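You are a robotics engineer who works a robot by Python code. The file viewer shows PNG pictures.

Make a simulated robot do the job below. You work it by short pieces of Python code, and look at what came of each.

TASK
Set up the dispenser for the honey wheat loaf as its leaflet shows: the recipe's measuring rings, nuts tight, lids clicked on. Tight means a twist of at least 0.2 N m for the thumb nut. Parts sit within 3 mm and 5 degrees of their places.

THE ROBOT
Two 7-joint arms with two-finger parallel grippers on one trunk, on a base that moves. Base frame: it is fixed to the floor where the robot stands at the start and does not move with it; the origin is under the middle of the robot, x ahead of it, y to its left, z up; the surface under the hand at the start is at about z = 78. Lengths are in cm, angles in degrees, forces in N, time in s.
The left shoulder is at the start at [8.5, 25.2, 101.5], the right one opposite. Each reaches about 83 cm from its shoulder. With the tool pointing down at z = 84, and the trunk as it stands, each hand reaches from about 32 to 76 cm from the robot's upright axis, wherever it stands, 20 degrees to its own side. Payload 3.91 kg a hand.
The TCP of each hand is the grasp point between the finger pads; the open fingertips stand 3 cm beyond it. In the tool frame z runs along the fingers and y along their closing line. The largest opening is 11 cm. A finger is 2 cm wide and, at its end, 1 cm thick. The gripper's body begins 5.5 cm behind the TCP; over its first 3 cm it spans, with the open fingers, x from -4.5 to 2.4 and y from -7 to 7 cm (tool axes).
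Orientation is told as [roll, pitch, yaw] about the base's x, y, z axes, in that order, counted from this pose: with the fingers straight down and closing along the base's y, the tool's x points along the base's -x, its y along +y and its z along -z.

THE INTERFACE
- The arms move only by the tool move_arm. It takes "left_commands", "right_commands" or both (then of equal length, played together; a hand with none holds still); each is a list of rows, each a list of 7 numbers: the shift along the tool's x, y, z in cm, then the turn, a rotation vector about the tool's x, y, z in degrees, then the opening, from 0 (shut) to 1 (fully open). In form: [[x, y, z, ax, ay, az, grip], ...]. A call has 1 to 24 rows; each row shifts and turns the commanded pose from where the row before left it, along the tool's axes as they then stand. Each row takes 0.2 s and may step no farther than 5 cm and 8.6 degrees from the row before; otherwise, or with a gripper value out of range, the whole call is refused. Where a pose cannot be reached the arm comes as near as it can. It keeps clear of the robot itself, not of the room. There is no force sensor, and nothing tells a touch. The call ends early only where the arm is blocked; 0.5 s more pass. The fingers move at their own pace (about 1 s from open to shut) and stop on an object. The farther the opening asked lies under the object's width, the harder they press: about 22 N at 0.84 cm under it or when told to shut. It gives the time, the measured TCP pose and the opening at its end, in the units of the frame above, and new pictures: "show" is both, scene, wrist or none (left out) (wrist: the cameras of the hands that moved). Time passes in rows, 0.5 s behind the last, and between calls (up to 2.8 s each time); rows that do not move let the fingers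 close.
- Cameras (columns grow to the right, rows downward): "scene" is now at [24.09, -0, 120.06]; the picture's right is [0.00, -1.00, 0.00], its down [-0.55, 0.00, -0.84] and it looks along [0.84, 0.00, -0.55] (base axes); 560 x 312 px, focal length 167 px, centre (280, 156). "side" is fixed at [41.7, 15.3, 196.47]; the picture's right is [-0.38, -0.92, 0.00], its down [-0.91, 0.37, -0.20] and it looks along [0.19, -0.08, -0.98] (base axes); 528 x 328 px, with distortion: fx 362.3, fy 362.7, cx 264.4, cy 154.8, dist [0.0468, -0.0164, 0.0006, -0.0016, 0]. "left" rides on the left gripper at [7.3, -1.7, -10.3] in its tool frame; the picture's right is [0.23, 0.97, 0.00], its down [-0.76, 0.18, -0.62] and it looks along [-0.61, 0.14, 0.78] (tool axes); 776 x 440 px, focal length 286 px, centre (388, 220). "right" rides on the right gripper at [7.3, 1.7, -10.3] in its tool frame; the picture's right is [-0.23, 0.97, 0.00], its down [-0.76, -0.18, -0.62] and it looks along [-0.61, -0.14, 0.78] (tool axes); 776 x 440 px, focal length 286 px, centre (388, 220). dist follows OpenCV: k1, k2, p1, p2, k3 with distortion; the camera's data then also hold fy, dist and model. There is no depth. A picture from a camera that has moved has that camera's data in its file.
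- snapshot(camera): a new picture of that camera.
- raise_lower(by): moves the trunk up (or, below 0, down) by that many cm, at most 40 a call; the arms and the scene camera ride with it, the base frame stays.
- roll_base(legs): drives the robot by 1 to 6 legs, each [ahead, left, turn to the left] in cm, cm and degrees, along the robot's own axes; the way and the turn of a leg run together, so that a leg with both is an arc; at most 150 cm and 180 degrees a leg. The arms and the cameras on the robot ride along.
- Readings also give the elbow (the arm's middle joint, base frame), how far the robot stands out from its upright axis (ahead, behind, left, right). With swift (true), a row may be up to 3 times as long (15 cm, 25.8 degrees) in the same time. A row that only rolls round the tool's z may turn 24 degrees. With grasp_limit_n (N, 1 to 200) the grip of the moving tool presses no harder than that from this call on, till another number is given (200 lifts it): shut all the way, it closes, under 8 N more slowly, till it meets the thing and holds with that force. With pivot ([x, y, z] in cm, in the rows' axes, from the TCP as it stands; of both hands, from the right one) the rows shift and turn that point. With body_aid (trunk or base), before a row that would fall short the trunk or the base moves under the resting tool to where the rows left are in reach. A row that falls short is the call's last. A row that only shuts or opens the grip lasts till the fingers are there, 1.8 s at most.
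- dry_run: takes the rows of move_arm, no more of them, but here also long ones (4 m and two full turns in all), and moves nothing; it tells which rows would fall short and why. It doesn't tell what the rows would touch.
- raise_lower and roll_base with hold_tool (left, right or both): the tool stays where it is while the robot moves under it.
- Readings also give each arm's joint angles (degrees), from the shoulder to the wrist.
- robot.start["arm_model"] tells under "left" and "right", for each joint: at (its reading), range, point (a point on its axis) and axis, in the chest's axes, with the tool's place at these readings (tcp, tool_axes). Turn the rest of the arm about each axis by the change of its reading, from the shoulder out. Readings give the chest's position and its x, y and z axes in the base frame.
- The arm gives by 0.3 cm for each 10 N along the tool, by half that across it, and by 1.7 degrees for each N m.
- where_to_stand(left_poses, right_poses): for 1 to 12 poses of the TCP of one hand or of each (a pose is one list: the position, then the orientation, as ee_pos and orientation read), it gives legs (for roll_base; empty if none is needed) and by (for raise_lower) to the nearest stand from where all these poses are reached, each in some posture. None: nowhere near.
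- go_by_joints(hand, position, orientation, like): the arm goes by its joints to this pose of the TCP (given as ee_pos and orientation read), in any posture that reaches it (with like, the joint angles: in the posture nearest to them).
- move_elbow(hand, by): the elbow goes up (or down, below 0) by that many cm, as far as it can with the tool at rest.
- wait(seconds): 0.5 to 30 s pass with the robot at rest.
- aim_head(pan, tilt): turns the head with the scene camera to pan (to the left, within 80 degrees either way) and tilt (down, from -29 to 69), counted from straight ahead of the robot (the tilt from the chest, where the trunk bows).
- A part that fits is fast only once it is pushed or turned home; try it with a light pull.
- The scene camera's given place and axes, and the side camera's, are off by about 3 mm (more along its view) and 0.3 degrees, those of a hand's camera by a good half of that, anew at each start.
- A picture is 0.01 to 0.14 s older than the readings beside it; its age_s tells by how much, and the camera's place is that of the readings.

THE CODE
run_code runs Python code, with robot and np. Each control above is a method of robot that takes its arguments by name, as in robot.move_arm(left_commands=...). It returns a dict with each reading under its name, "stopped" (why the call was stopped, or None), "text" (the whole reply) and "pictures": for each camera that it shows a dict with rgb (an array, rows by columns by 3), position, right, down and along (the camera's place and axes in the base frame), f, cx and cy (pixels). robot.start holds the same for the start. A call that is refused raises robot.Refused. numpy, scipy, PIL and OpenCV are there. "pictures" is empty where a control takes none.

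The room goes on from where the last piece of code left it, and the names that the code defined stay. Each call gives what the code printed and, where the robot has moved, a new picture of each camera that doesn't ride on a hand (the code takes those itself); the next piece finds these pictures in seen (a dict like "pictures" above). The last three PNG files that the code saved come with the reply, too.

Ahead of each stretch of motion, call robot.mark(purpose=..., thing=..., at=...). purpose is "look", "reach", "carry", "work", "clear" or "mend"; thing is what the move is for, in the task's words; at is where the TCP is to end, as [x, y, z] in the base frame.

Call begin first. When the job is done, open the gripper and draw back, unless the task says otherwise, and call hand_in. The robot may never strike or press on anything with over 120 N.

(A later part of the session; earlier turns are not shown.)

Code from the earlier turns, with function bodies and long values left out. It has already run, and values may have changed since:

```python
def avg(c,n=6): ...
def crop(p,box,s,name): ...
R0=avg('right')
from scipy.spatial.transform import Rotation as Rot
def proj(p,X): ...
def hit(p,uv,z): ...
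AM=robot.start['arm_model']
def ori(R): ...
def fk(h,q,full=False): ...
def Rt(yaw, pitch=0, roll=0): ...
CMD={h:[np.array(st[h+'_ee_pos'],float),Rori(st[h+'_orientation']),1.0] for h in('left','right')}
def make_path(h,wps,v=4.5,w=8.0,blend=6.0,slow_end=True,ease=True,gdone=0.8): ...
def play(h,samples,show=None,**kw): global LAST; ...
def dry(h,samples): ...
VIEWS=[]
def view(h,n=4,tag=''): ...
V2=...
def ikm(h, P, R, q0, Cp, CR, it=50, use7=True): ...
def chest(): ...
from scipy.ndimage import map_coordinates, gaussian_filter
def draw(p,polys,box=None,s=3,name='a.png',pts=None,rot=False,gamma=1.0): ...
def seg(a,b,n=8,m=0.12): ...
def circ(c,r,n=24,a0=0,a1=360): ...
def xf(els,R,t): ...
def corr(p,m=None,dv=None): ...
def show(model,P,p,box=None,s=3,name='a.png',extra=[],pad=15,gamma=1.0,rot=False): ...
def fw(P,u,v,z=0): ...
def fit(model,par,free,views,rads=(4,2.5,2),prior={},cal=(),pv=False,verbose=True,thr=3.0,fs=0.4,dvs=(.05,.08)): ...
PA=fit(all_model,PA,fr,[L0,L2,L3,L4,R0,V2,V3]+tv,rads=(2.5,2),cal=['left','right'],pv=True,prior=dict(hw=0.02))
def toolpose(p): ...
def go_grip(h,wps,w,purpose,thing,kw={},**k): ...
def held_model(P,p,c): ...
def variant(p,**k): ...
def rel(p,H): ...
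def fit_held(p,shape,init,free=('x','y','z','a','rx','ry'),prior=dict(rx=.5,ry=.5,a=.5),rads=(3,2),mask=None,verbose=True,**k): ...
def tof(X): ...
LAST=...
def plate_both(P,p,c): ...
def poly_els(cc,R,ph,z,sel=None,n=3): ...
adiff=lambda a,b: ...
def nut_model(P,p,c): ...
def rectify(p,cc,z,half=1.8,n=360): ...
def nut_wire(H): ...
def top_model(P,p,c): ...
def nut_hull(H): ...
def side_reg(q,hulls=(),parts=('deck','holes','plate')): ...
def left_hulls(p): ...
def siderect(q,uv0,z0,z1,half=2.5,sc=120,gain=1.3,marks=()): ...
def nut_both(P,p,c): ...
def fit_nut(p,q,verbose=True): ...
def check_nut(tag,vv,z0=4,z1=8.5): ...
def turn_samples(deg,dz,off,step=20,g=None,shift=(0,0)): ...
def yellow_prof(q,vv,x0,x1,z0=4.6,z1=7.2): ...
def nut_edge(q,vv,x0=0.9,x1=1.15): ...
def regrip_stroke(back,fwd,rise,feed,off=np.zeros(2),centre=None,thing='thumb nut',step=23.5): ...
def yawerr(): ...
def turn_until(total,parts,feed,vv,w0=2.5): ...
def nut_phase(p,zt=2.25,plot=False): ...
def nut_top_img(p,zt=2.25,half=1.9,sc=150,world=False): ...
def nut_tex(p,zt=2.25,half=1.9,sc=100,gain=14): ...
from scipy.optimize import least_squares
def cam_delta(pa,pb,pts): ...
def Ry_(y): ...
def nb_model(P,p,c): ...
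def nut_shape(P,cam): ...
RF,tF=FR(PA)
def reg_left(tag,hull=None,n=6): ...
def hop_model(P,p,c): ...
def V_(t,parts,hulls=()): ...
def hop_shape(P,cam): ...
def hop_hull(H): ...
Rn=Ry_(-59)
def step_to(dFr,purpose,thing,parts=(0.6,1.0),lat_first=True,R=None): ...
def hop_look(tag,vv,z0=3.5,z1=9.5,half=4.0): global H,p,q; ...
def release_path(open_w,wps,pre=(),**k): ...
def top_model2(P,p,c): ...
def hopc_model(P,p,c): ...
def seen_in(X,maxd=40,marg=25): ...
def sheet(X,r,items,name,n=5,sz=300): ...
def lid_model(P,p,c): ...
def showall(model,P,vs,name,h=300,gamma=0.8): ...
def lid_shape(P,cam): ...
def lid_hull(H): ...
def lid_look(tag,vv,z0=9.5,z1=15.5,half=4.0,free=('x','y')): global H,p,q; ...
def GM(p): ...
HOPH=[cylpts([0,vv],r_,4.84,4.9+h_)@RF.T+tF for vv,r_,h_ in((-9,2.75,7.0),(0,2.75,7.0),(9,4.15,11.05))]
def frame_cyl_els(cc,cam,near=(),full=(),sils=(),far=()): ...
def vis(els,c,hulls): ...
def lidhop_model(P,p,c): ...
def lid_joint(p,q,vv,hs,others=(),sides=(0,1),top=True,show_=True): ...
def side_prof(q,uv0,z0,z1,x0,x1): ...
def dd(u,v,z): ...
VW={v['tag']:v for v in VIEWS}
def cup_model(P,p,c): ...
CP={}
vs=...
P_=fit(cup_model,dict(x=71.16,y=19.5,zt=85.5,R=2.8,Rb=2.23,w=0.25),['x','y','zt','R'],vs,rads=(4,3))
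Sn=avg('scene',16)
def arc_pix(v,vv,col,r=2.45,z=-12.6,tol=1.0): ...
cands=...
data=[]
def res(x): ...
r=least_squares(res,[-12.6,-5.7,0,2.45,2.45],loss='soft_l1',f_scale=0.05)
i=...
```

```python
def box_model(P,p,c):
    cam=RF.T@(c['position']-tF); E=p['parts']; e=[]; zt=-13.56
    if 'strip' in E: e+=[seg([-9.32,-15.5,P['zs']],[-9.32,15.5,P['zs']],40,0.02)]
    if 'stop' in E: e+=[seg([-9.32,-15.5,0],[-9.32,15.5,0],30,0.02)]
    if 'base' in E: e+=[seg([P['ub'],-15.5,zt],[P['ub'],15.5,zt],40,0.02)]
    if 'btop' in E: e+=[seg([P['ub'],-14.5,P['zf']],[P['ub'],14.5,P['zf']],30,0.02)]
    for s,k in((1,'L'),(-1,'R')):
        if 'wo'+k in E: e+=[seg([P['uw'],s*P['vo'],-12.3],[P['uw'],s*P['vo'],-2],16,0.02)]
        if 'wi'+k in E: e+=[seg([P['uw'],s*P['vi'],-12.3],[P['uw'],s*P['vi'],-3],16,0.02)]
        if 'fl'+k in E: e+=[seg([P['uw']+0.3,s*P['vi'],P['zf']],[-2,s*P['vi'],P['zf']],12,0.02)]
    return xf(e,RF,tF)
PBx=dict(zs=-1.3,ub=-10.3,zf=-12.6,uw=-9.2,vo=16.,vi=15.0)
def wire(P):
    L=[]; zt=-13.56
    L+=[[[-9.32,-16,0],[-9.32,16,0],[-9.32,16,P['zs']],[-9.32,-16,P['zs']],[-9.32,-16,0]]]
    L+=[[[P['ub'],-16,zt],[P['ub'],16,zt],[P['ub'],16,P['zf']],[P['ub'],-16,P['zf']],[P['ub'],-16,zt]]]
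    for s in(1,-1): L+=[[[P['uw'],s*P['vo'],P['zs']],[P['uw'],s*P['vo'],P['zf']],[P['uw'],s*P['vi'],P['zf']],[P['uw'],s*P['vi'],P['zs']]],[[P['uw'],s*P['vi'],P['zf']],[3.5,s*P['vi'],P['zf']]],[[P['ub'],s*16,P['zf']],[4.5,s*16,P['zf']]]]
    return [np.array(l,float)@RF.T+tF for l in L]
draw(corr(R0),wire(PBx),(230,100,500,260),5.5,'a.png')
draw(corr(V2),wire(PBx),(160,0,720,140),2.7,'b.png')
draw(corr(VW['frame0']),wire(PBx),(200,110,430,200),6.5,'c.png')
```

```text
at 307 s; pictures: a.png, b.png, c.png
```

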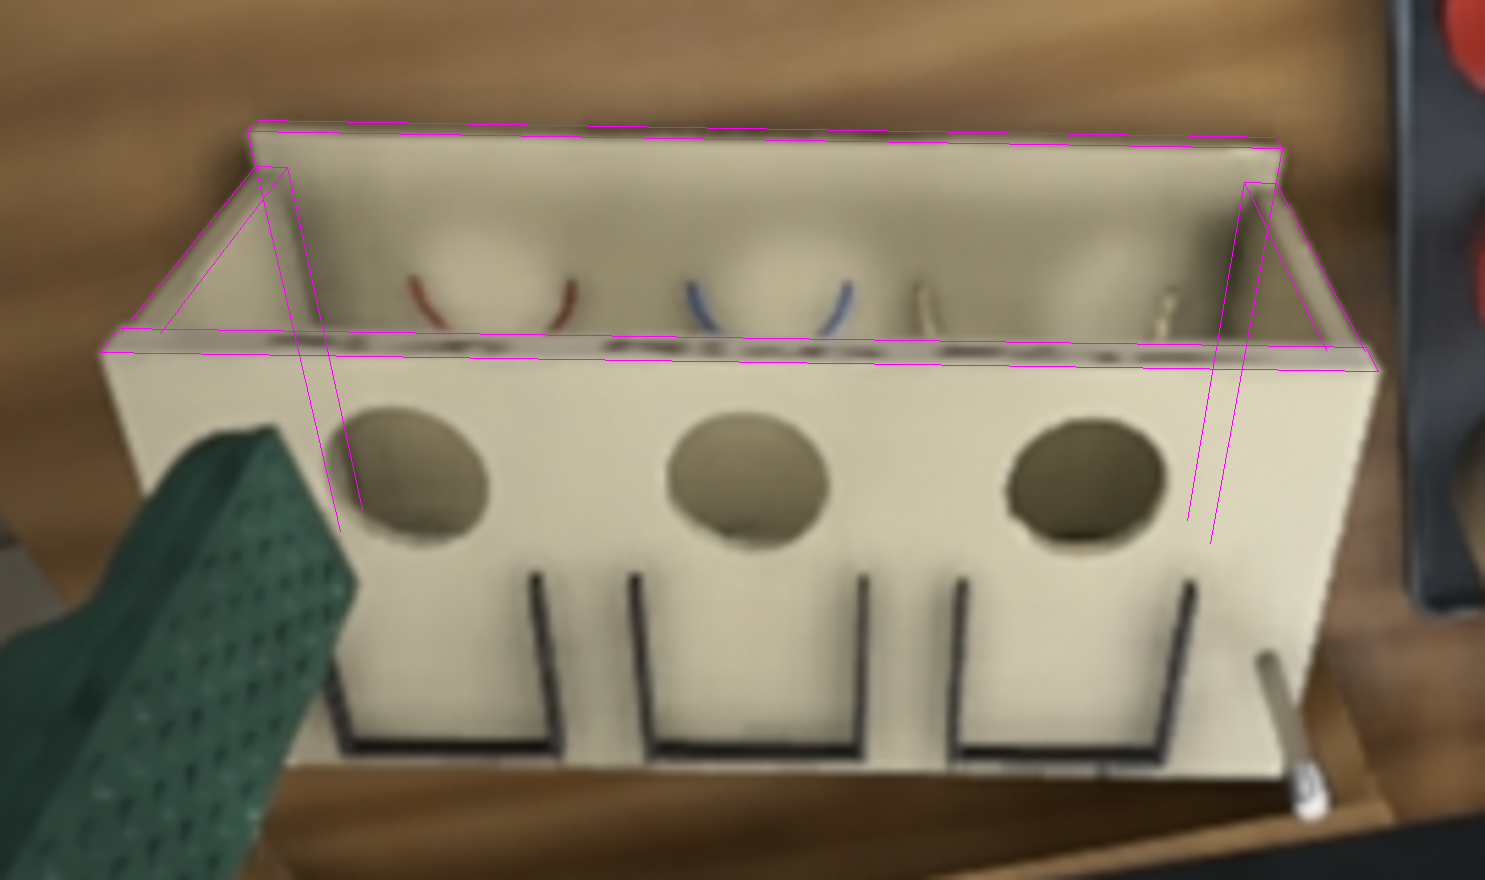

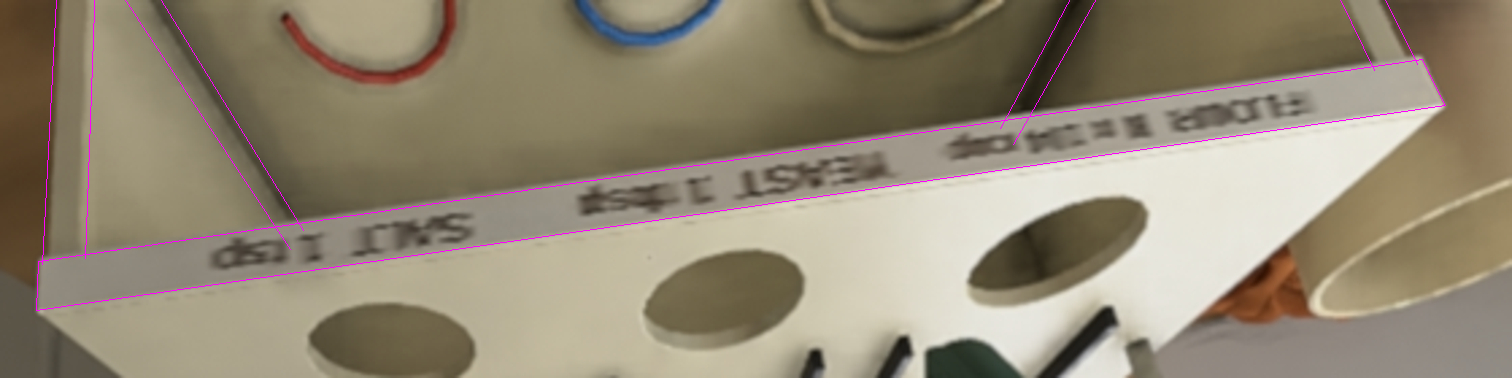

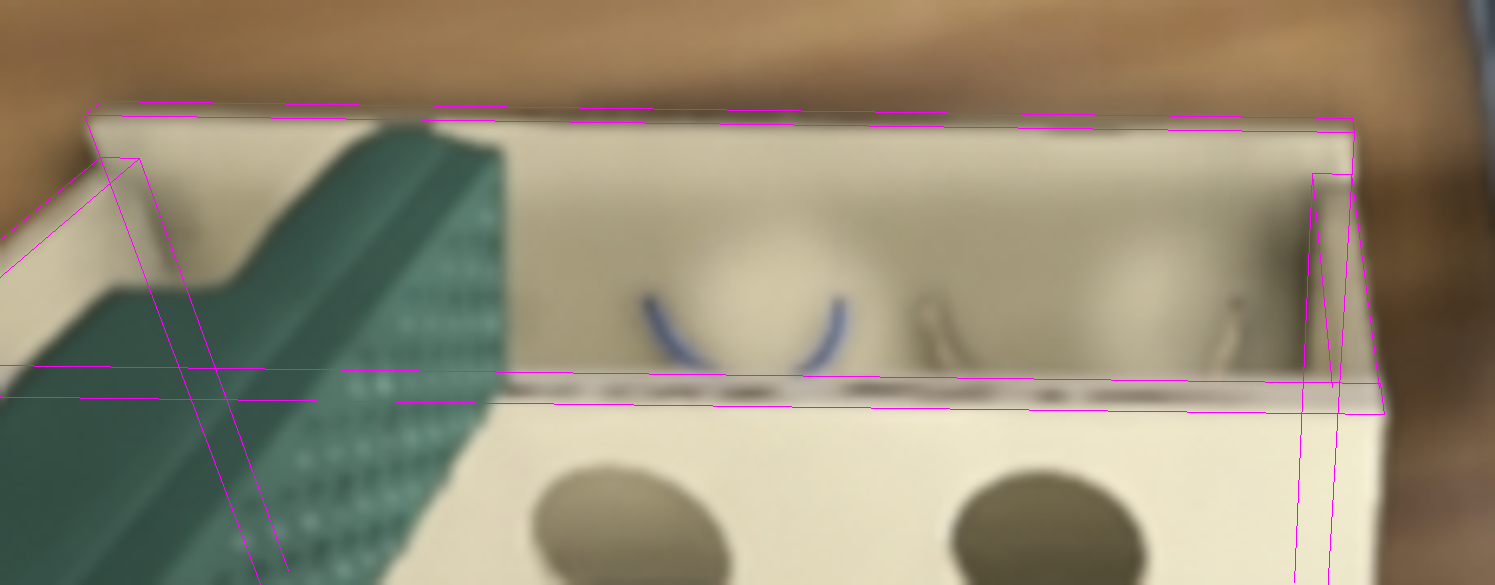

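```python
def W_(v,parts):
    v=variant(v,parts=parts); v.pop('mask',None); return v
vs=[W_(R0,('strip','stop','btop','woL','woR','wiL','wiR')),W_(V2,('strip','stop','woL','woR','wiL','wiR','flL','flR')),W_(VW['frame0'],('strip','btop','woL','wiL'))]
PBx=fit(box_model,PBx,['zs','ub','zf','uw','vi'],vs,rads=(2,1.5))
def ring_model(P,p,c):
    cam=c['position']; cc=np.array([P['x'],P['y']]); a=np.degrees(np.arctan2(cam[1]-cc[1],cam[0]-cc[0]))
    return [circ([*cc,P['zt']],P['R'],24,a+100,a+260),circ([*cc,78.42],P['R'],14,a-60,a+60)]
for nm,x,y,ts in(('yellow',52.3,18.0,('gripCreamL','gripRedL','gripBlueL','frame0')),('green',62.6,28.8,('hovNB','gripBlueL','gripCreamH','frame0'))):
    vs=[V_(t,()) for t in ts]; CP[nm]=fit(ring_model,dict(x=x,y=y,zt=82.3,R=2.6),['x','y','zt','R'],vs,rads=(10,6,4,2))
    showall(ring_model,CP[nm],vs,'a.png' if nm=='yellow' else 'b.png',h=240)
Dn=avg('side',8)
draw(corr(Dn),[np.array([[x,y,79.3] for y in(-40,60)]) for x in(30,40,50,60,70,80)]+[np.array([[x,y,79.3] for x in(25,85)]) for y in(-40,-30,-20,-10,0,10,20,30,40,50)],(100,60,460,310),4,'c.png')
print({k:np.round(v,1).tolist() for k,v in AM['left'].items() if k in('point','tcp','at')})
```

```text
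zs=-1.40(0.01) ub=-10.05(0.03) zf=-13.24(0.07) uw=-9.08(0.01) vi=15.28(0.02)
  res [('R0', 163, 0.21), ('strip', 99, 0.18), ('frame0', 76, 0.21)]
x=52.47(0.01) y=17.76(0.01) zt=82.10(0.01) R=2.57(0.01)
  res [('gripCreamL', 31, 0.28), ('gripRedL', 23, 0.4), ('gripBlueL', 8, 1.61), ('frame0', 38, 0.83)]
x=62.13(0.02) y=29.39(0.02) zt=82.85(0.03) R=1.76(0.02)
  res [('hovNB', 14, 1.19), ('gripBlueL', 21, 0.66), ('gripCreamH', 6, 0.63), ('frame0', 32, 0.28)]
Traceback (most recent call last):
  File "code182", line 12, in <module>
    draw(corr(Dn),[np.array([[x,y,79.3] for y in(-40,60)]) for x in(30,40,50,60,70,80)]+[np.array([[x,y,79.3] for x in(25,85)]) for y in(-40,-30,-20,-10,0,10,20,30,40,50)],(100,60,460,310),4,'c.png')
         ~~~~^^^^
  File "code23", line 16, in corr
    d=np.array(MOUNT[p['hand']] if m is None else m,float)+(p.get('dv',0) if dv is None else dv)
                     ~^^^^^^^^
KeyError: 'hand'
at 307 s; pictures: a.png, b.png
```

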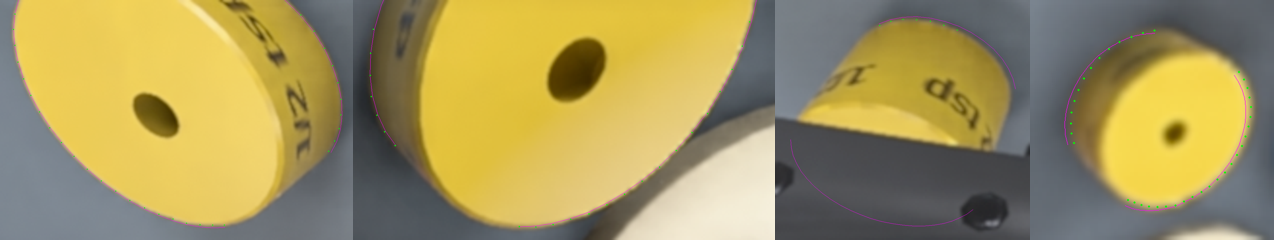

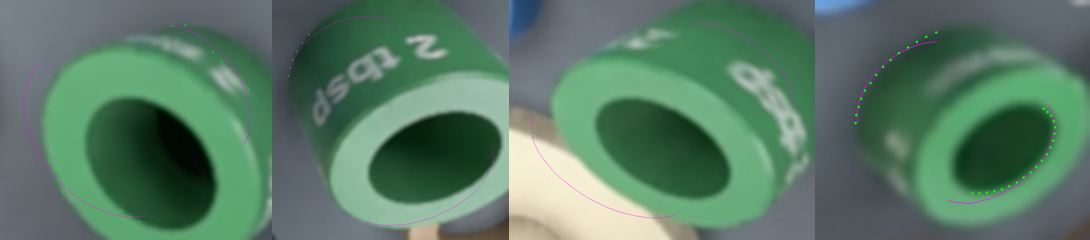

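```python
vs=[V_(t,()) for t in ('hovNB','gripBlueL','gripCreamH','frame0')]; CP['green']=fit(ring_model,dict(x=61.7,y=29.8,zt=82.1,R=2.57),['x','y'],vs,rads=(6,4,2))
Dn['hand']='side'
draw(corr(Dn),[np.array([[x,y,79.3] for y in np.linspace(-40,60,20)]) for x in(30,40,50,60,70,80)]+[np.array([[x,y,79.3] for x in np.linspace(25,85,20)]) for y in(-40,-30,-20,-10,0,10,20,30,40,50)],(100,60,460,310),4,'c.png')
c=corr(VW['gripRedL'])
draw(c,[np.array([[x,y,z] for x in np.linspace(40,60,20)]) for y,z in((5.0,79.3),(4.5,79.3),(5.5,78.42))],(0,0,480,300),3,'b.png',gamma=0.7)
print({k:np.round(v,1).tolist() for k,v in AM['left'].items() if k in('point','tcp','at')})
```

```text
x=61.74(0.02) y=29.94(0.03)
  res [('hovNB', 12, 0.51), ('gripBlueL', 11, 1.08), ('gripCreamH', 12, 0.88), ('frame0', 20, 1.37)]
{'at': [24.4, 137.4, 50.8, 108.2, 145.3, -98.8, 49.8], 'point': [[2.0, 18.2, 0.0], [2.0, 25.2, 0.0], [-1.0, 32.0, 6.7], [-7.1, 46.0, 24.5], [-3.3, 40.0, 32.0], [5.8, 24.2, 42.3], [9.0, 24.2, 37.8]], 'tcp': [16.7, 24.2, 26.7]}
at 307 s; pictures: c.png, b.png
```

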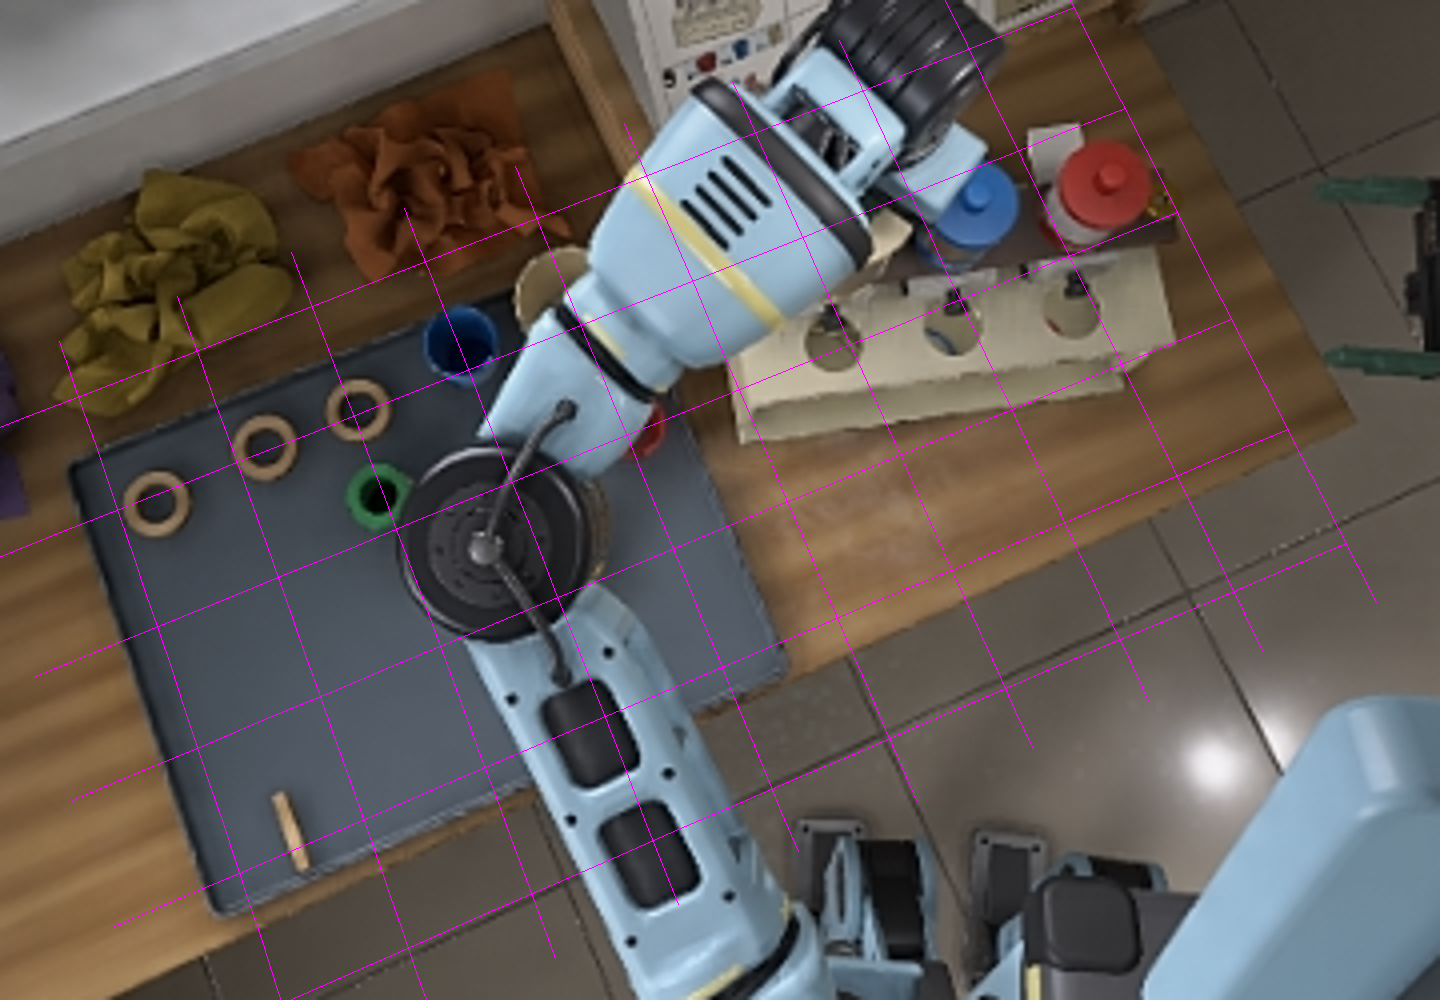

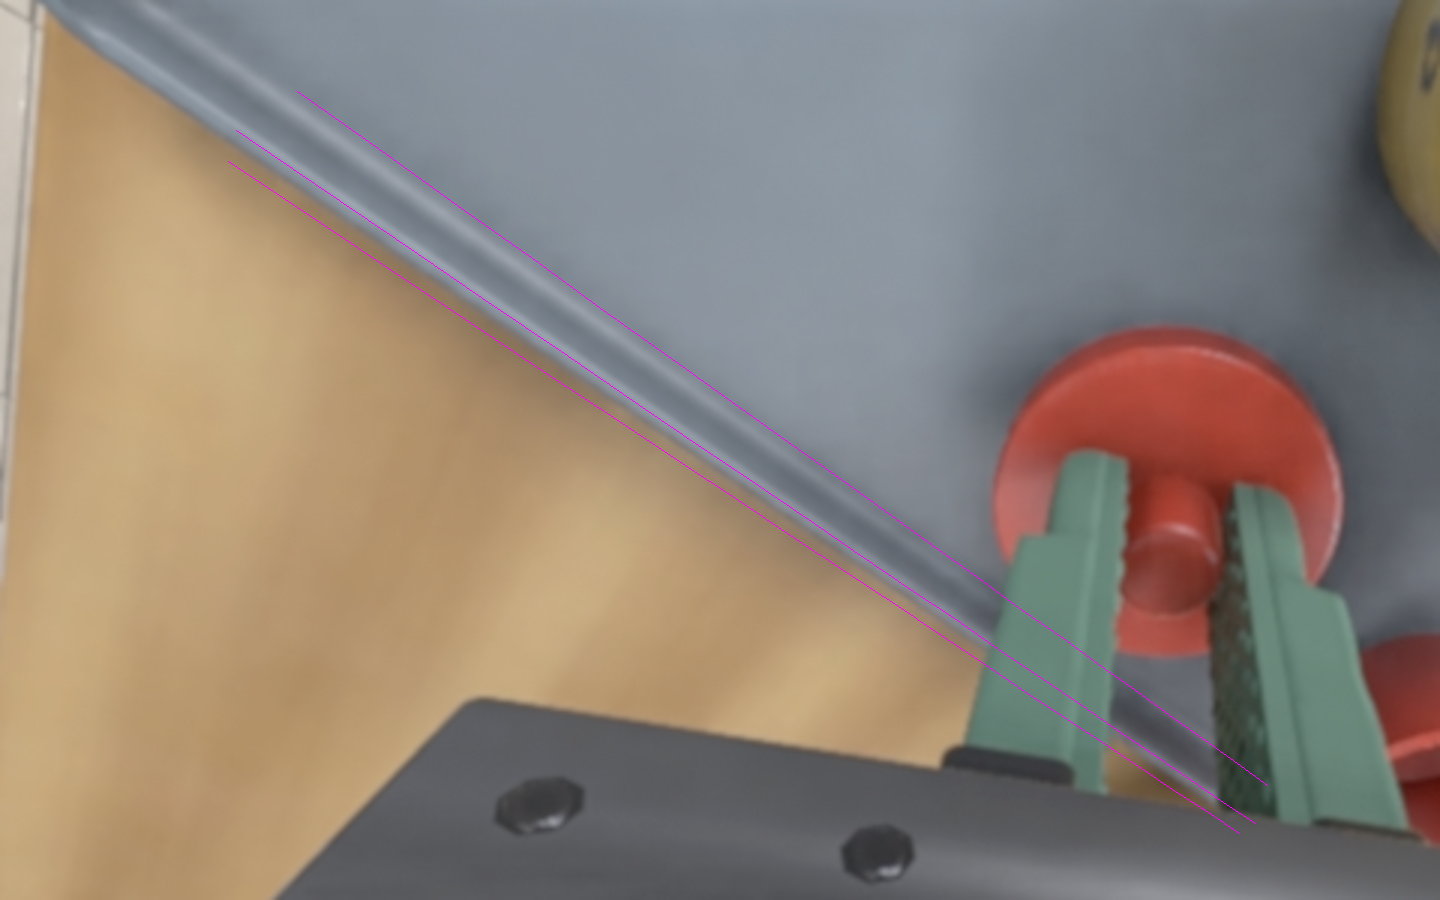

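```python
Cp,CR=chest(); qn_=np.array(LAST['left_joint angles']); print(qn_)
def cup_pose(xy,zg,head,pitch,d):
    R=Rt(head,pitch,180); return np.array([xy[0],xy[1],zg])-R[:,2]*d,R
fa=PA['fa'] if 'fa' in PA else -14.27
poses={'pickRed':cup_pose((60.42,9.36),80.95,3,68,1.7),'preRed':cup_pose((52,8.9),83,3,68,1.7),
 'frontRed':cup_pose(fw(PA,-15,-9)[:2],82.5,fa,68,1.7),'setRed':cup_pose(fw(PA,-5.7,-9)[:2],81.35,fa,68,1.7),
 'pickCream':cup_pose((70,10.69),83.4,5,72,1.8),'frontCream':cup_pose(fw(PA,-16,9)[:2],84.3,fa,72,1.8),'setCream':cup_pose(fw(PA,-5.7,9)[:2],83.8,fa,72,1.8),
 'pickBlue':cup_pose((71.15,19.5),83.2,0,72,1.8),'setBlue':cup_pose(fw(PA,-5.7,0)[:2],83.6,fa,72,1.8)}
for k,(P_,R_) in poses.items():
    print(k,P_.round(1),np.round(ori(R_)))
    for q0 in([100,60,-85,100,60,-50,-120],[100,60,-85,100,60,-50,120],[80,60,-85,100,-60,50,-60],[80,60,-85,100,-120,50,60]):
        qq_,e,m=ikm('left',P_,R_,q0,Cp,CR,it=80)
        pts=fk('left',qq_,True)[2]@CR.T+Cp
        if e<0.3: print('    ',qq_.round(),'margin',m.min().round(),'elbow',pts[3].round())
```

```text
[ 123.5   38.1  -84.7   79.7   96.4 -103.1   10.2]
pickRed [58.8  9.3 81.6] [   0.   68. -177.]
     [ 48.  61. -72. 119. -26. -84. -71.] margin 25.0 elbow [ 38.  36. 101.]
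preRed [50.4  8.8 83.6] [   0.   68. -177.]
     [ 41.  60. -74. 132. -34. -97. -73.] margin 12.0 elbow [ 36.  37. 100.]
frontRed [ 43.6 -20.9  83.1] [  0.  68. 166.]
     [  37.   10.  -64.  107.  -49.  -86. -107.] margin 29.0 elbow [28. 14. 86.]
     [ 106.   -6. -138.  107. -156.  105.  149.] margin 8.0 elbow [ 45.  -4. 112.]
     [ 106.   -6. -138.  107. -156.  105.  149.] margin 8.0 elbow [ 45.  -4. 112.]
setRed [ 52.6 -23.2  82. ] [  0.  68. 166.]
     [ 51.  12. -66.  94. -36. -81. -99.] margin 34.0 elbow [35. 12. 89.]
     [ 107.   -1. -138.   94. -160.   90.  142.] margin 4.0 elbow [ 46.  -1. 112.]
     [ 107.   -1. -138.   94. -160.   90.  142.] margin 4.0 elbow [ 46.  -1. 112.]
pickCream [68.3 10.5 84. ] [   0.   72. -175.]
     [ 51.  60. -63. 107. -23. -73. -75.] margin 37.0 elbow [ 40.  35. 101.]
     [ 33. -22.  38. 107.  -5. -30. 159.] margin 1.0 elbow [20.  2. 87.]
frontCream [46.9 -3.2 84.9] [  0.  72. 166.]
     [ 38.  45. -72. 130. -45. -88. -91.] margin 14.0 elbow [35. 32. 93.]
setCream [56.9 -5.7 84.4] [  0.  72. 166.]
     [ 49.  45. -69. 117. -32. -77. -89.] margin 27.0 elbow [39. 29. 95.]
pickBlue [69.4 19.5 83.8] [   0.   72. -180.]
     [ 52.  74. -71. 105. -27. -59. -61.] margin 39.0 elbow [ 38.  41. 108.]
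     [ 30.  -9.  44. 105.  20. -37. 148.] margin 14.0 elbow [22. 10. 85.]
     [ 54.  75. -74. 105. -27. -59. -60.] margin 39.0 elbow [ 38.  40. 108.]
setBlue [ 54.7 -14.4  84.2] [  0.  72. 166.]
     [  41.   25.  -57.  109.  -40.  -76. -103.] margin 35.0 elbow [34. 21. 88.]
at 307 s; pictures: none, as the robot has not moved
```

```python
def boxs(x0,x1,y0,y1,z0,z1,st=0.7):
    g=[np.linspace(a,b,max(2,int(np.ceil(abs(b-a)/st))+1)) for a,b in((x0,x1),(y0,y1),(z0,z1))]
    X=np.stack(np.meshgrid(*g,indexing='ij'),-1); m=np.zeros(X.shape[:3],bool); m[[0,-1]]=1; m[:,[0,-1]]=1; m[:,:,[0,-1]]=1; return X[m]
def cyls(r,z0,z1,c=(0,0),n=24):
    a=np.linspace(0,2*np.pi,n,endpoint=False); return np.array([[c[0]+r*np.cos(t),c[1]+r*np.sin(t),z] for z in np.arange(z0,z1+0.01,1.0) for t in a])
def hand_parts(w):
    h=w/2; d={}
    d['finger']=np.vstack([boxs(-1,1,s*h,s*(h+1.0),0.3,3,0.5) for s in(1,-1)]+[boxs(-1,1,s*h,s*(h+1.7),-5.5,0.3,0.5) for s in(1,-1)])
    d['rail']=np.vstack([boxs(-2.4,2.4,-max(5.4,h+1.7),max(5.4,h+1.7),-8.5,-5.5),boxs(-4.5,0,-2.2,2.2,-8.5,-5.5)])
    d['body']=np.vstack([boxs(-4.8,4,-5.5,5.5,-12.5,-8.5,1.0),cyls(4.5,-17,-12)])
    d['camera']=boxs(4.5,10.5,-4.5,1.1,-13.5,-8.5,1.0)
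    sp=np.random.RandomState(0).randn(150,3); d['wrist']=sp/np.linalg.norm(sp,axis=1)[:,None]*6.3+[0,0,-19]
    return d
def sd_box(X,lo,hi):
    qv=np.maximum(np.array(lo)-X,X-np.array(hi)); return np.linalg.norm(np.maximum(qv,0),axis=1)+np.minimum(qv.max(1),0)
def sd_cone(X,c,r0,r1,z0,z1):
    z=np.clip(X[:,2],z0,z1); dr=np.hypot(X[:,0]-c[0],X[:,1]-c[1])-(r0+(r1-r0)*(z-z0)/(z1-z0)); dz=np.maximum(z0-X[:,2],X[:,2]-z1)
    return np.hypot(np.maximum(dr,0),np.maximum(dz,0))+np.minimum(np.maximum(dr,dz),0)
ZF=-12.7
CUPS={k:dict(c=(CP[k]['x'],CP[k]['y']),z0=78.42,h=CP[k]['zt']-78.42,R=CP[k]['R'],Rb=CP[k]['Rb']) for k in('red','blue','cream')}
def obstacles(X,skip=()):
    Fp=(X-tF)@RF; d={}
    d['table']=sd_box(X,(38,-36,60),(95,120,78)); d['tray']=sd_box(X,(38.5,4.9,70),(75,53,78.45))
    d['rim']=np.minimum(sd_box(X,(38.3,4.8,70),(75,5.6,79.5)),sd_box(X,(38.3,4.8,70),(39.3,53,79.5)))
    d['rests']=np.minimum(sd_box(X,(39,20,70),(46,24,81)),sd_box(X,(39,41,70),(46,45,81)))
    d['base']=sd_box(Fp,(-10.25,-16,-14),(4.6,16,ZF)); d['deck']=np.minimum(sd_box(Fp,(-9.32,-16,-1.4),(-8.9,16,0)),sd_box(Fp,(-9.3,-16,-0.9),(4.6,16,0)))
    d['wall']=np.minimum(sd_box(Fp,(-9.15,15.15,-13),(4.6,16,0)),sd_box(Fp,(-9.15,-16,-13),(4.6,-15.15,0)))
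    d['top']=np.minimum(sd_box(Fp,(-5.5,-12.5,0),(8,12.5,4.1)),sd_box(Fp,(-3,-16.3,4),(3,16.3,6.3)))
    d['hoppers']=np.min([sd_cone(Fp,(0,v_),r_,r_,4.8,z_) for v_,r_,z_ in((-9,3.05,12.25),(0,3.05,12.25),(9,4.45,16.45),(-9,.9,13.9),(0,.9,13.9),(9,.9,18.1))],0)
    for k in('yellow','green'): d[k]=sd_cone(X,(CP[k]['x'],CP[k]['y']),2.6,2.6,78,82.15)
    d['holders']=sd_cone(X,(70.3,29.6),2.7,2.7,78,79.4)
    for k,cu in CUPS.items(): d[k+'cup']=sd_cone(X,cu['c'],cu['Rb'],cu['R'],cu['z0'],cu['z0']+cu['h'])
    d['rhand']=np.minimum(np.linalg.norm(X-[55,-41.4,98],axis=1),np.linalg.norm(X-[43,-36,98],axis=1))-1.5
    return {k:v for k,v in d.items() if k not in skip}
def clearance(samples,held=None,skip=(),thr=1.5,sub=2):
    worst={}; S=[]
    prev=CMD['left'] if len(samples)>1 else None
    for i,(P_,R_,g_) in enumerate(samples):
        if prev is not None and i>0:
            for f in np.arange(1,sub)/sub: S.append((i,prev[0]*(1-f)+P_*f,R_,g_))
        S.append((i,P_,R_,g_)); prev=(P_,R_,g_)
    for i,P_,R_,g_ in S:
        parts=hand_parts(held['w'] if held else g_*11+0.1)
        if held: parts['cup']=held['pts']
        for nm,pts in parts.items():
            for ob,dv in obstacles(pts@R_.T+P_,skip).items():
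                m=dv.min()
                if m<thr and m<worst.get((nm,ob),(9,))[0]: worst[(nm,ob)]=(round(float(m),2),i)
    print(sorted([(v,k) for k,v in worst.items()]))
for k,w in(('pickRed',6.6),('pickCream',9.2),('pickBlue',6.6),('setRed',6.4),('setCream',8.7),('setBlue',6.2)):
    print(k,end=' '); clearance([(*poses[k],w/11)],skip=('redcup',) if 'Red' not in k else ())
qa=np.array([124.5,38,-85,79.3,97,-104,10]); qb=ikm('left',*poses['preRed'],[45,60,-72,125,-30,-90,-72],Cp,CR,it=40)[0]
for f in np.linspace(0,1,11):
    P_,R_,pts,_=fk('left',qa*(1-f)+qb*f,True); print(round(f,1),(CR@P_+Cp).round(),(CR@R_)[:,2].round(2),(CR@R_)[:,0].round(2),(CR@pts[3]+Cp).round())
print(np.degrees(Rot.from_matrix(Rn.T@poses['preRed'][1]).magnitude()))
```

```text
pickRed [((0.04, 0), ('finger', 'rim')), ((0.57, 0), ('finger', 'redcup')), ((0.81, 0), ('rail', 'yellow')), ((0.82, 0), ('body', 'rim')), ((1.02, 0), ('rail', 'tray')), ((1.09, 0), ('finger', 'tray')), ((1.11, 0), ('rail', 'rim')), ((1.31, 0), ('finger', 'yellow')), ((1.47, 0), ('rail', 'table'))]
pickCream [((0.28, 0), ('finger', 'bluecup')), ((0.56, 0), ('finger', 'creamcup')), ((1.45, 0), ('body', 'yellow'))]
pickBlue [((-0.34, 0), ('finger', 'creamcup')), ((0.54, 0), ('finger', 'bluecup')), ((1.21, 0), ('wrist', 'yellow')), ((1.35, 0), ('body', 'yellow'))]
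setRed [((1.06, 0), ('finger', 'base')), ((1.2, 0), ('finger', 'wall'))]
setCream [((0.05, 0), ('finger', 'wall'))]
setBlue []
0.0 [ 64.  -7. 112.] [-0.    0.01 -1.  ] [-0.51  0.86  0.01] [ 51.  19. 124.]
0.1 [ 66.  -5. 105.] [ 0.09  0.11 -0.99] [-0.37  0.93  0.07] [ 51.  20. 119.]
0.2 [66. -3. 99.] [ 0.2   0.2  -0.96] [-0.21  0.97  0.16] [ 51.  22. 115.]
0.3 [66. -1. 94.] [ 0.31  0.26 -0.92] [-0.04  0.96  0.26] [ 50.  23. 111.]
0.4 [65.  1. 89.] [ 0.42  0.3  -0.86] [0.12 0.92 0.38] [ 49.  25. 108.]
0.5 [64.  3. 86.] [ 0.53  0.31 -0.79] [0.26 0.83 0.5 ] [ 47.  27. 105.]
0.6 [62.  5. 83.] [ 0.63  0.29 -0.72] [0.37 0.7  0.61] [ 45.  29. 102.]
0.7 [59.  6. 82.] [ 0.73  0.25 -0.64] [0.44 0.54 0.71] [ 42.  31. 100.]
0.8 [57.  7. 81.] [ 0.81  0.2  -0.56] [0.47 0.37 0.8 ] [40. 33. 99.]
0.9 [54.  8. 82.] [ 0.87  0.13 -0.47] [0.44 0.19 0.88] [37. 36. 99.]
1.0 [50.  9. 84.] [ 0.93  0.05 -0.37] [0.37 0.02 0.93] [34. 38. 99.]
129.44713945391865
at 307 s; pictures: none, as the robot has not moved
```

```python
P1=CMD['left'][0]+[0,0,-0.6]; g_=CMD['left'][2]
robot.mark(purpose='clear',thing='cream lid',at=P1.round(1).tolist()); play('left',[(P1+[0,0,0.2],Rn,g_),(P1,Rn,g_),(P1,Rn,g_),(P1,Rn,3.0/11)])
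q=side_reg(view('right',8,'relCreamLR'),left_hulls(view('left',2,'x'))+HOPH); siderect(q,(0,9),3.5,17.5,half=5,sc=60).save('a.png')
pick=cup_pose((60.42,9.36),81.4,5,68,1.8); pre=(pick[0]-np.array([6.0*np.cos(np.radians(5)),6.0*np.sin(np.radians(5)),-1.6]),pick[1])
qb=ikm('left',*pre,[45,60,-72,125,-30,-90,-72],Cp,CR,it=40)[0]
Rq=lambda f: CR@fk('left',qa*(1-f)+qb*f)[1]
wps=[(np.array([P1[0],P1[1],114.2]),Rn,3.0/11),(np.array([58,1.5,112]),Rq(0.15),4.5/11),(np.array([52.5,7,101]),Rq(0.48),6.5/11),(np.array([50,8.6,89]),Rq(0.82),6.5/11),(pre[0],pre[1],6.5/11)]
s=make_path('left',wps,v=[2.0,4,4.2,4,2.5],w=8.2,blend=[1.2,5,6,3]); r=dry('left',s); clearance(s,thr=2.5)
print(np.array([x[0].round(1) for x in s]))
```

```text
t=307.9 left pos [ 64.21  -7.5  110.9 ] ori [0.1, -0.1, -59.2] w 2.95 | err [ 0.02 -0.01 -0.02] [-0.03 -0.14 -0.2 ] | q [123.9, 38.4, -86.0, 80.2, 96.8, -102.0, 10.3] stopped None
19 rows; every row is in reach
[((0.54, 0), ('finger', 'hoppers')), ((1.58, 18), ('finger', 'yellow')), ((2.09, 18), ('rail', 'rim')), ((2.12, 18), ('finger', 'rim'))]
[[ 64.2  -7.5 112. ]
 [ 64.   -7.2 113.9]
 [ 61.8  -4.  113.3]
 [ 59.6  -0.8 112.4]
 [ 57.8   1.5 110.8]
 [ 56.6   2.9 109.1]
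 [ 55.5   4.  107.1]
 [ 54.5   5.  105. ]
 [ 53.6   5.9 102.8]
 [ 52.8   6.6 100.6]
 [ 52.1   7.2  98.5]
 [ 51.6   7.6  96.4]
 [ 51.1   7.9  94.2]
 [ 50.6   8.2  92. ]
 [ 50.4   8.5  89.8]
 [ 50.8   8.6  87.7]
 [ 51.7   8.7  85.8]
 [ 52.4   8.7  84.4]
 [ 52.8   8.7  83.7]]
at 308 s; pictures: scene, side, a.png
```

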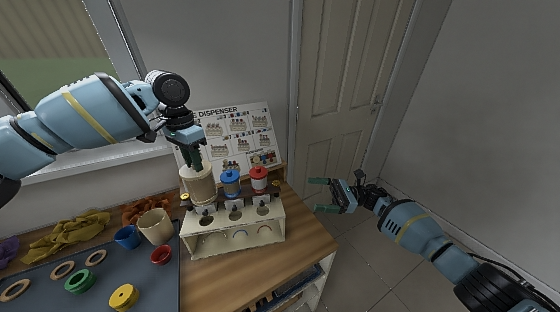

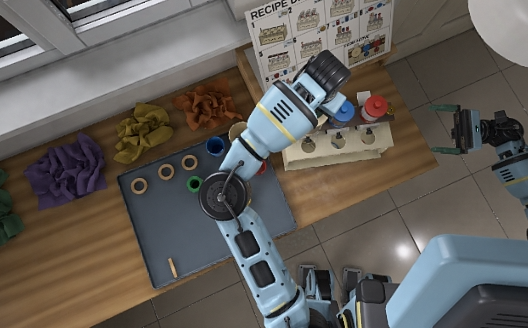

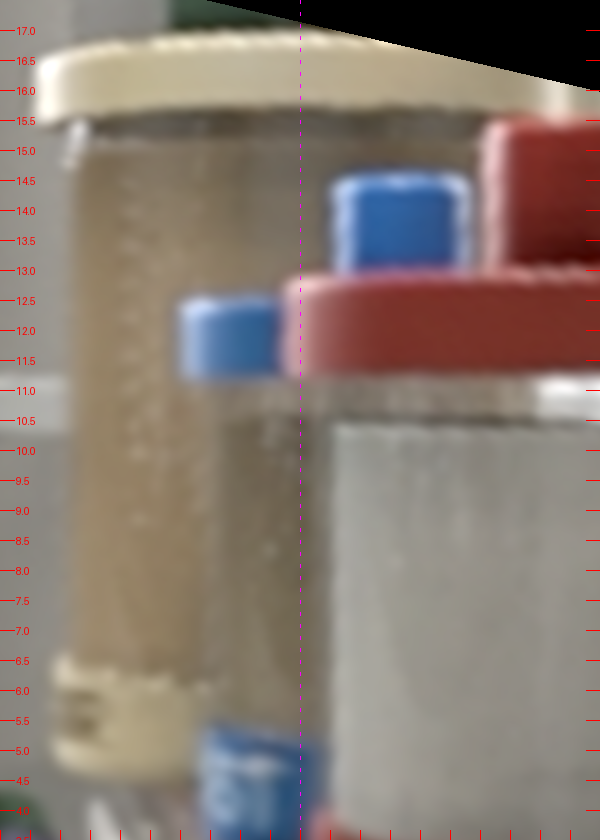

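```python
robot.mark(purpose='reach',thing='red cup',at=s[-1][0].round(1).tolist()); play('left',s)
print(LAST['left_elbow'],LAST['chest position'])
pc=view('left',6,'preRedC'); VW={v['tag']:v for v in VIEWS}
v=V_('preRedC',('top','in','bot','sil')); Pcr=fit(cup_model,CP['red'],['x','y'],[v],rads=(6,3,2)); print(toolpose(v)[0],CMD['left'][0])
show(cup_model,Pcr,v,(0,0,776,440),1.9,'a.png',gamma=0.8)
```

```text
t=312.2 left pos [52.88  8.65 83.69] ori [-0.6, 68.0, -175.9] w 6.54 | err [ 0.1  -0.04  0.02] [ 0.22  0.02 -0.34] | q [97.1, 52.5, -135.2, 130.0, -10.9, -107.2, -43.7] stopped None
[47.85, 28.75, 109.17] [5.25, -6.25, 118.07]
x=60.60(0.01) y=9.55(0.01)
  res [('preRedC', 80, 0.48)]
[52.85  8.59 83.71] [52.78  8.69 83.67]
at 312 s; pictures: scene, side, a.png
```

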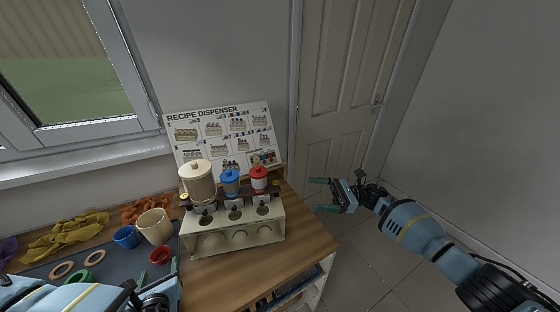

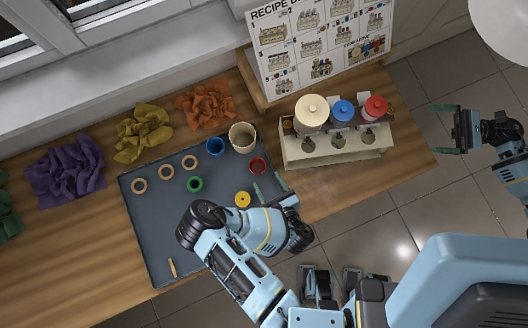

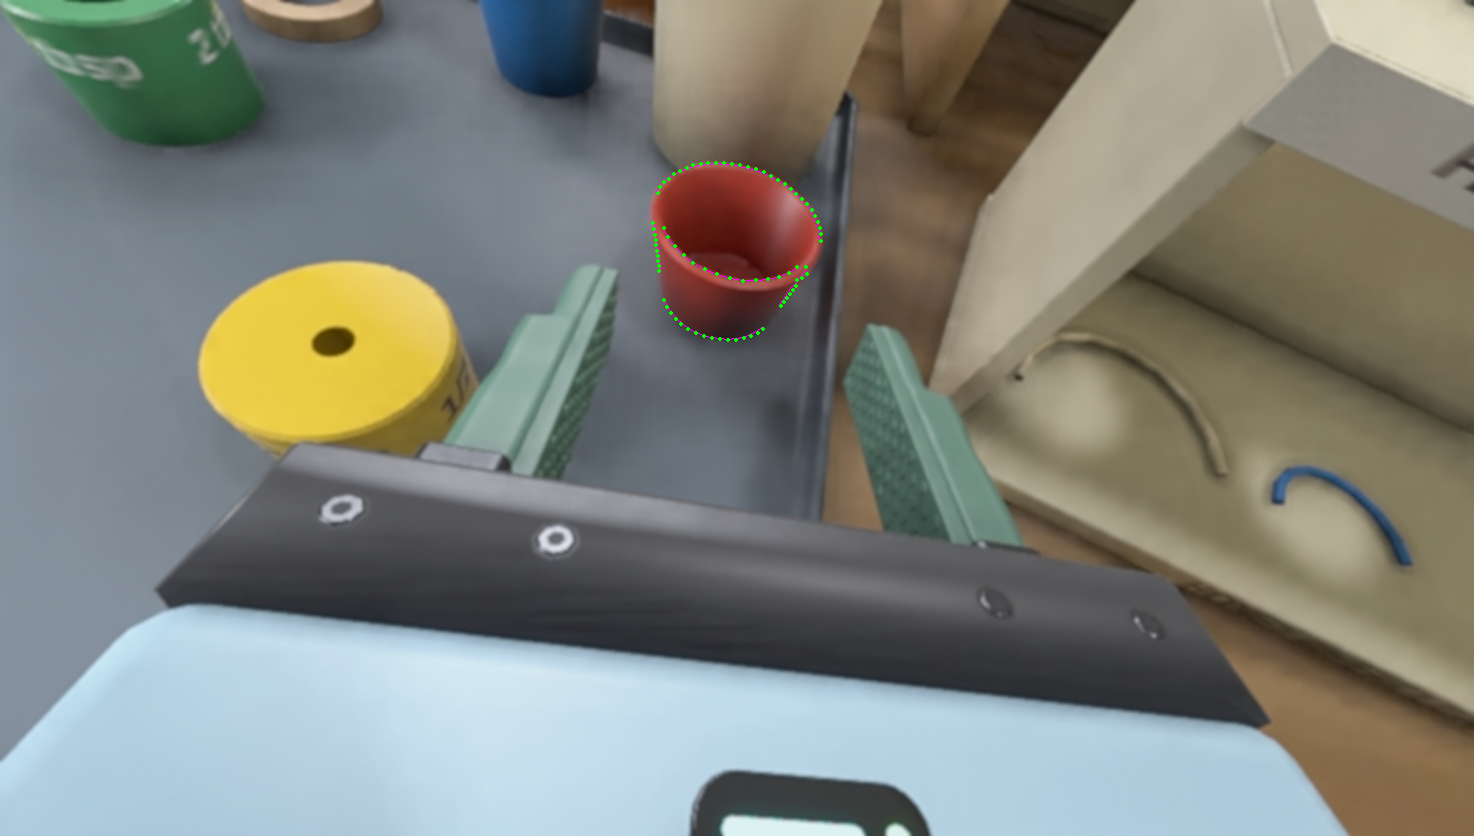

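```python
def cupz_model(P,p,c):
    return [(X+[0,0,P['dz']],Tn) for X,Tn in cup_model(P,p,c)]
Pcr=fit(cupz_model,{**Pcr,'dz':0.},['x','y','dz'],[v],rads=(2,1.5))
def box2(P,p,c):
    e=[]; zt=-13.56
    e+=[seg([-9.32,10,P['zs']],[-9.32,15.8,P['zs']],14,0.02),seg([-9.32,12.5,0],[-9.32,15.8,0],10,0.02),seg([-9.32,16,-0.1],[-9.32,16,-1.3],4,0.1)]
    e+=[seg([P['ub'],1,P['zb']],[P['ub'],11,P['zb']],20,0.02),seg([P['ub'],1,P['zf']],[P['ub'],13,P['zf']],20,0.02)]
    e+=[seg([P['uw'],P['vi'],-12],[P['uw'],P['vi'],-2],16,0.02),seg([P['uw'],16,-12],[P['uw'],16,-2],16,0.02)]
    e+=[seg([P['uk'],0,P['zf']],[P['uk'],13,P['zf']],20,0.02),seg([-8,16,P['zb']],[3,16,P['zb']],16,0.02)]
    return xf(e,RF,tF)
w=W_(pc,()); init=dict(zs=-1.4,ub=-10.25,zf=-12.75,zb=-13.56,uw=-9.1,vi=15.2,uk=3.7)
show(box2,init,w,(470,0,776,400),2.6,'a.png',gamma=0.8)
```

```text
x=60.43(0.03) y=9.53(0.01) dz=0.16(0.03)
  res [('preRedC', 80, 0.26)]
at 312 s; pictures: a.png
```

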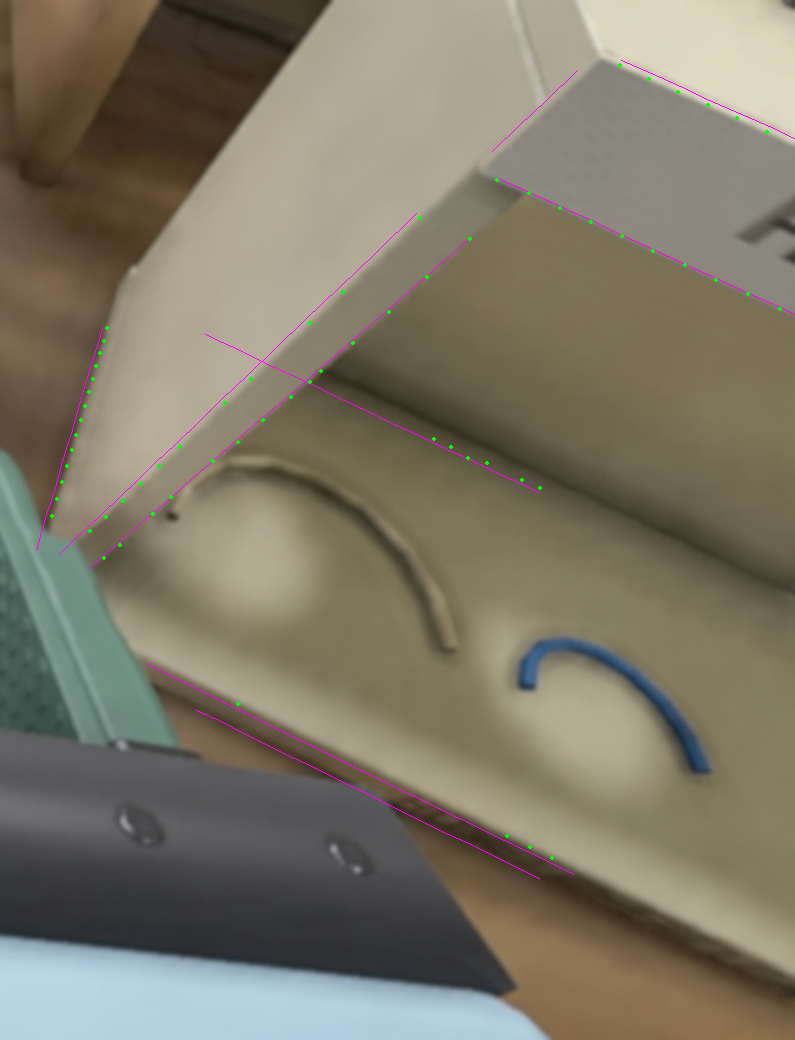

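```python
ZF=-12.58
pick=cup_pose((60.40,9.58),81.5,5,68,1.8)
wps=[(pick[0]+[-2.2,-0.2,0.25],pick[1],None),(pick[0],pick[1],None)]
s=make_path('left',wps,v=[2.0,1.5],blend=2); clearance(s)
go_grip('left',wps,4.6,'reach','red cup',v=[2.0,1.5],blend=2)
gc=view('left',6,'gripRedC')
CS=dict(h=3.49,R=2.80,Rb=2.16,w=0.27)
def cup_shape(P,cam):
    a=np.degrees(np.arctan2(cam[1],cam[0]))
    return [circ([0,0,CS['h']],CS['R'],30,a+100,a+260),circ([0,0,CS['h']],CS['R']-CS['w'],16,a-60,a+60),circ([0,0,0],CS['Rb'],16,a-60,a+60)]
H,g=fit_held(gc,cup_shape,dict(x=60.43,y=9.53,z=78.5,rx=0.,ry=0.,a=0.),free=('x','y','z','rx','ry'),prior=dict(rx=1.5,ry=1.5),rads=(5,3,2),mask=GM(gc)); print(rel(gc,H)[0],toolpose(gc)[0],LAST['left_elbow'])
show(held_model,H,g,(230,60,550,290),4,'a.png',gamma=0.8)
```

```text
[((0.28, 3), ('finger', 'redcup')), ((0.62, 4), ('finger', 'rim')), ((0.87, 4), ('rail', 'yellow')), ((1.18, 3), ('rail', 'rim')), ((1.37, 1), ('finger', 'yellow')), ((1.41, 4), ('body', 'rim'))]
t=314.1 left pos [58.85  9.52 82.26] ori [-0.3, 68.0, -175.6] w 5.46 | err [0.11 0.09 0.09] [ 0.11  0.01 -0.32] | q [90.3, 58.7, -122.4, 120.5, -13.5, -93.4, -50.8] stopped None
x=60.56(0.02) y=9.65(0.02) z=78.49(0.03) rx=-1.32(0.34) ry=-0.34(0.28)
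  res [('gripRedC', 54, 0.24)]
[-2.75 -0.    2.88] [58.93  9.5  82.12] [45.95, 31.87, 108.22]
at 314 s; pictures: scene, side, a.png
```

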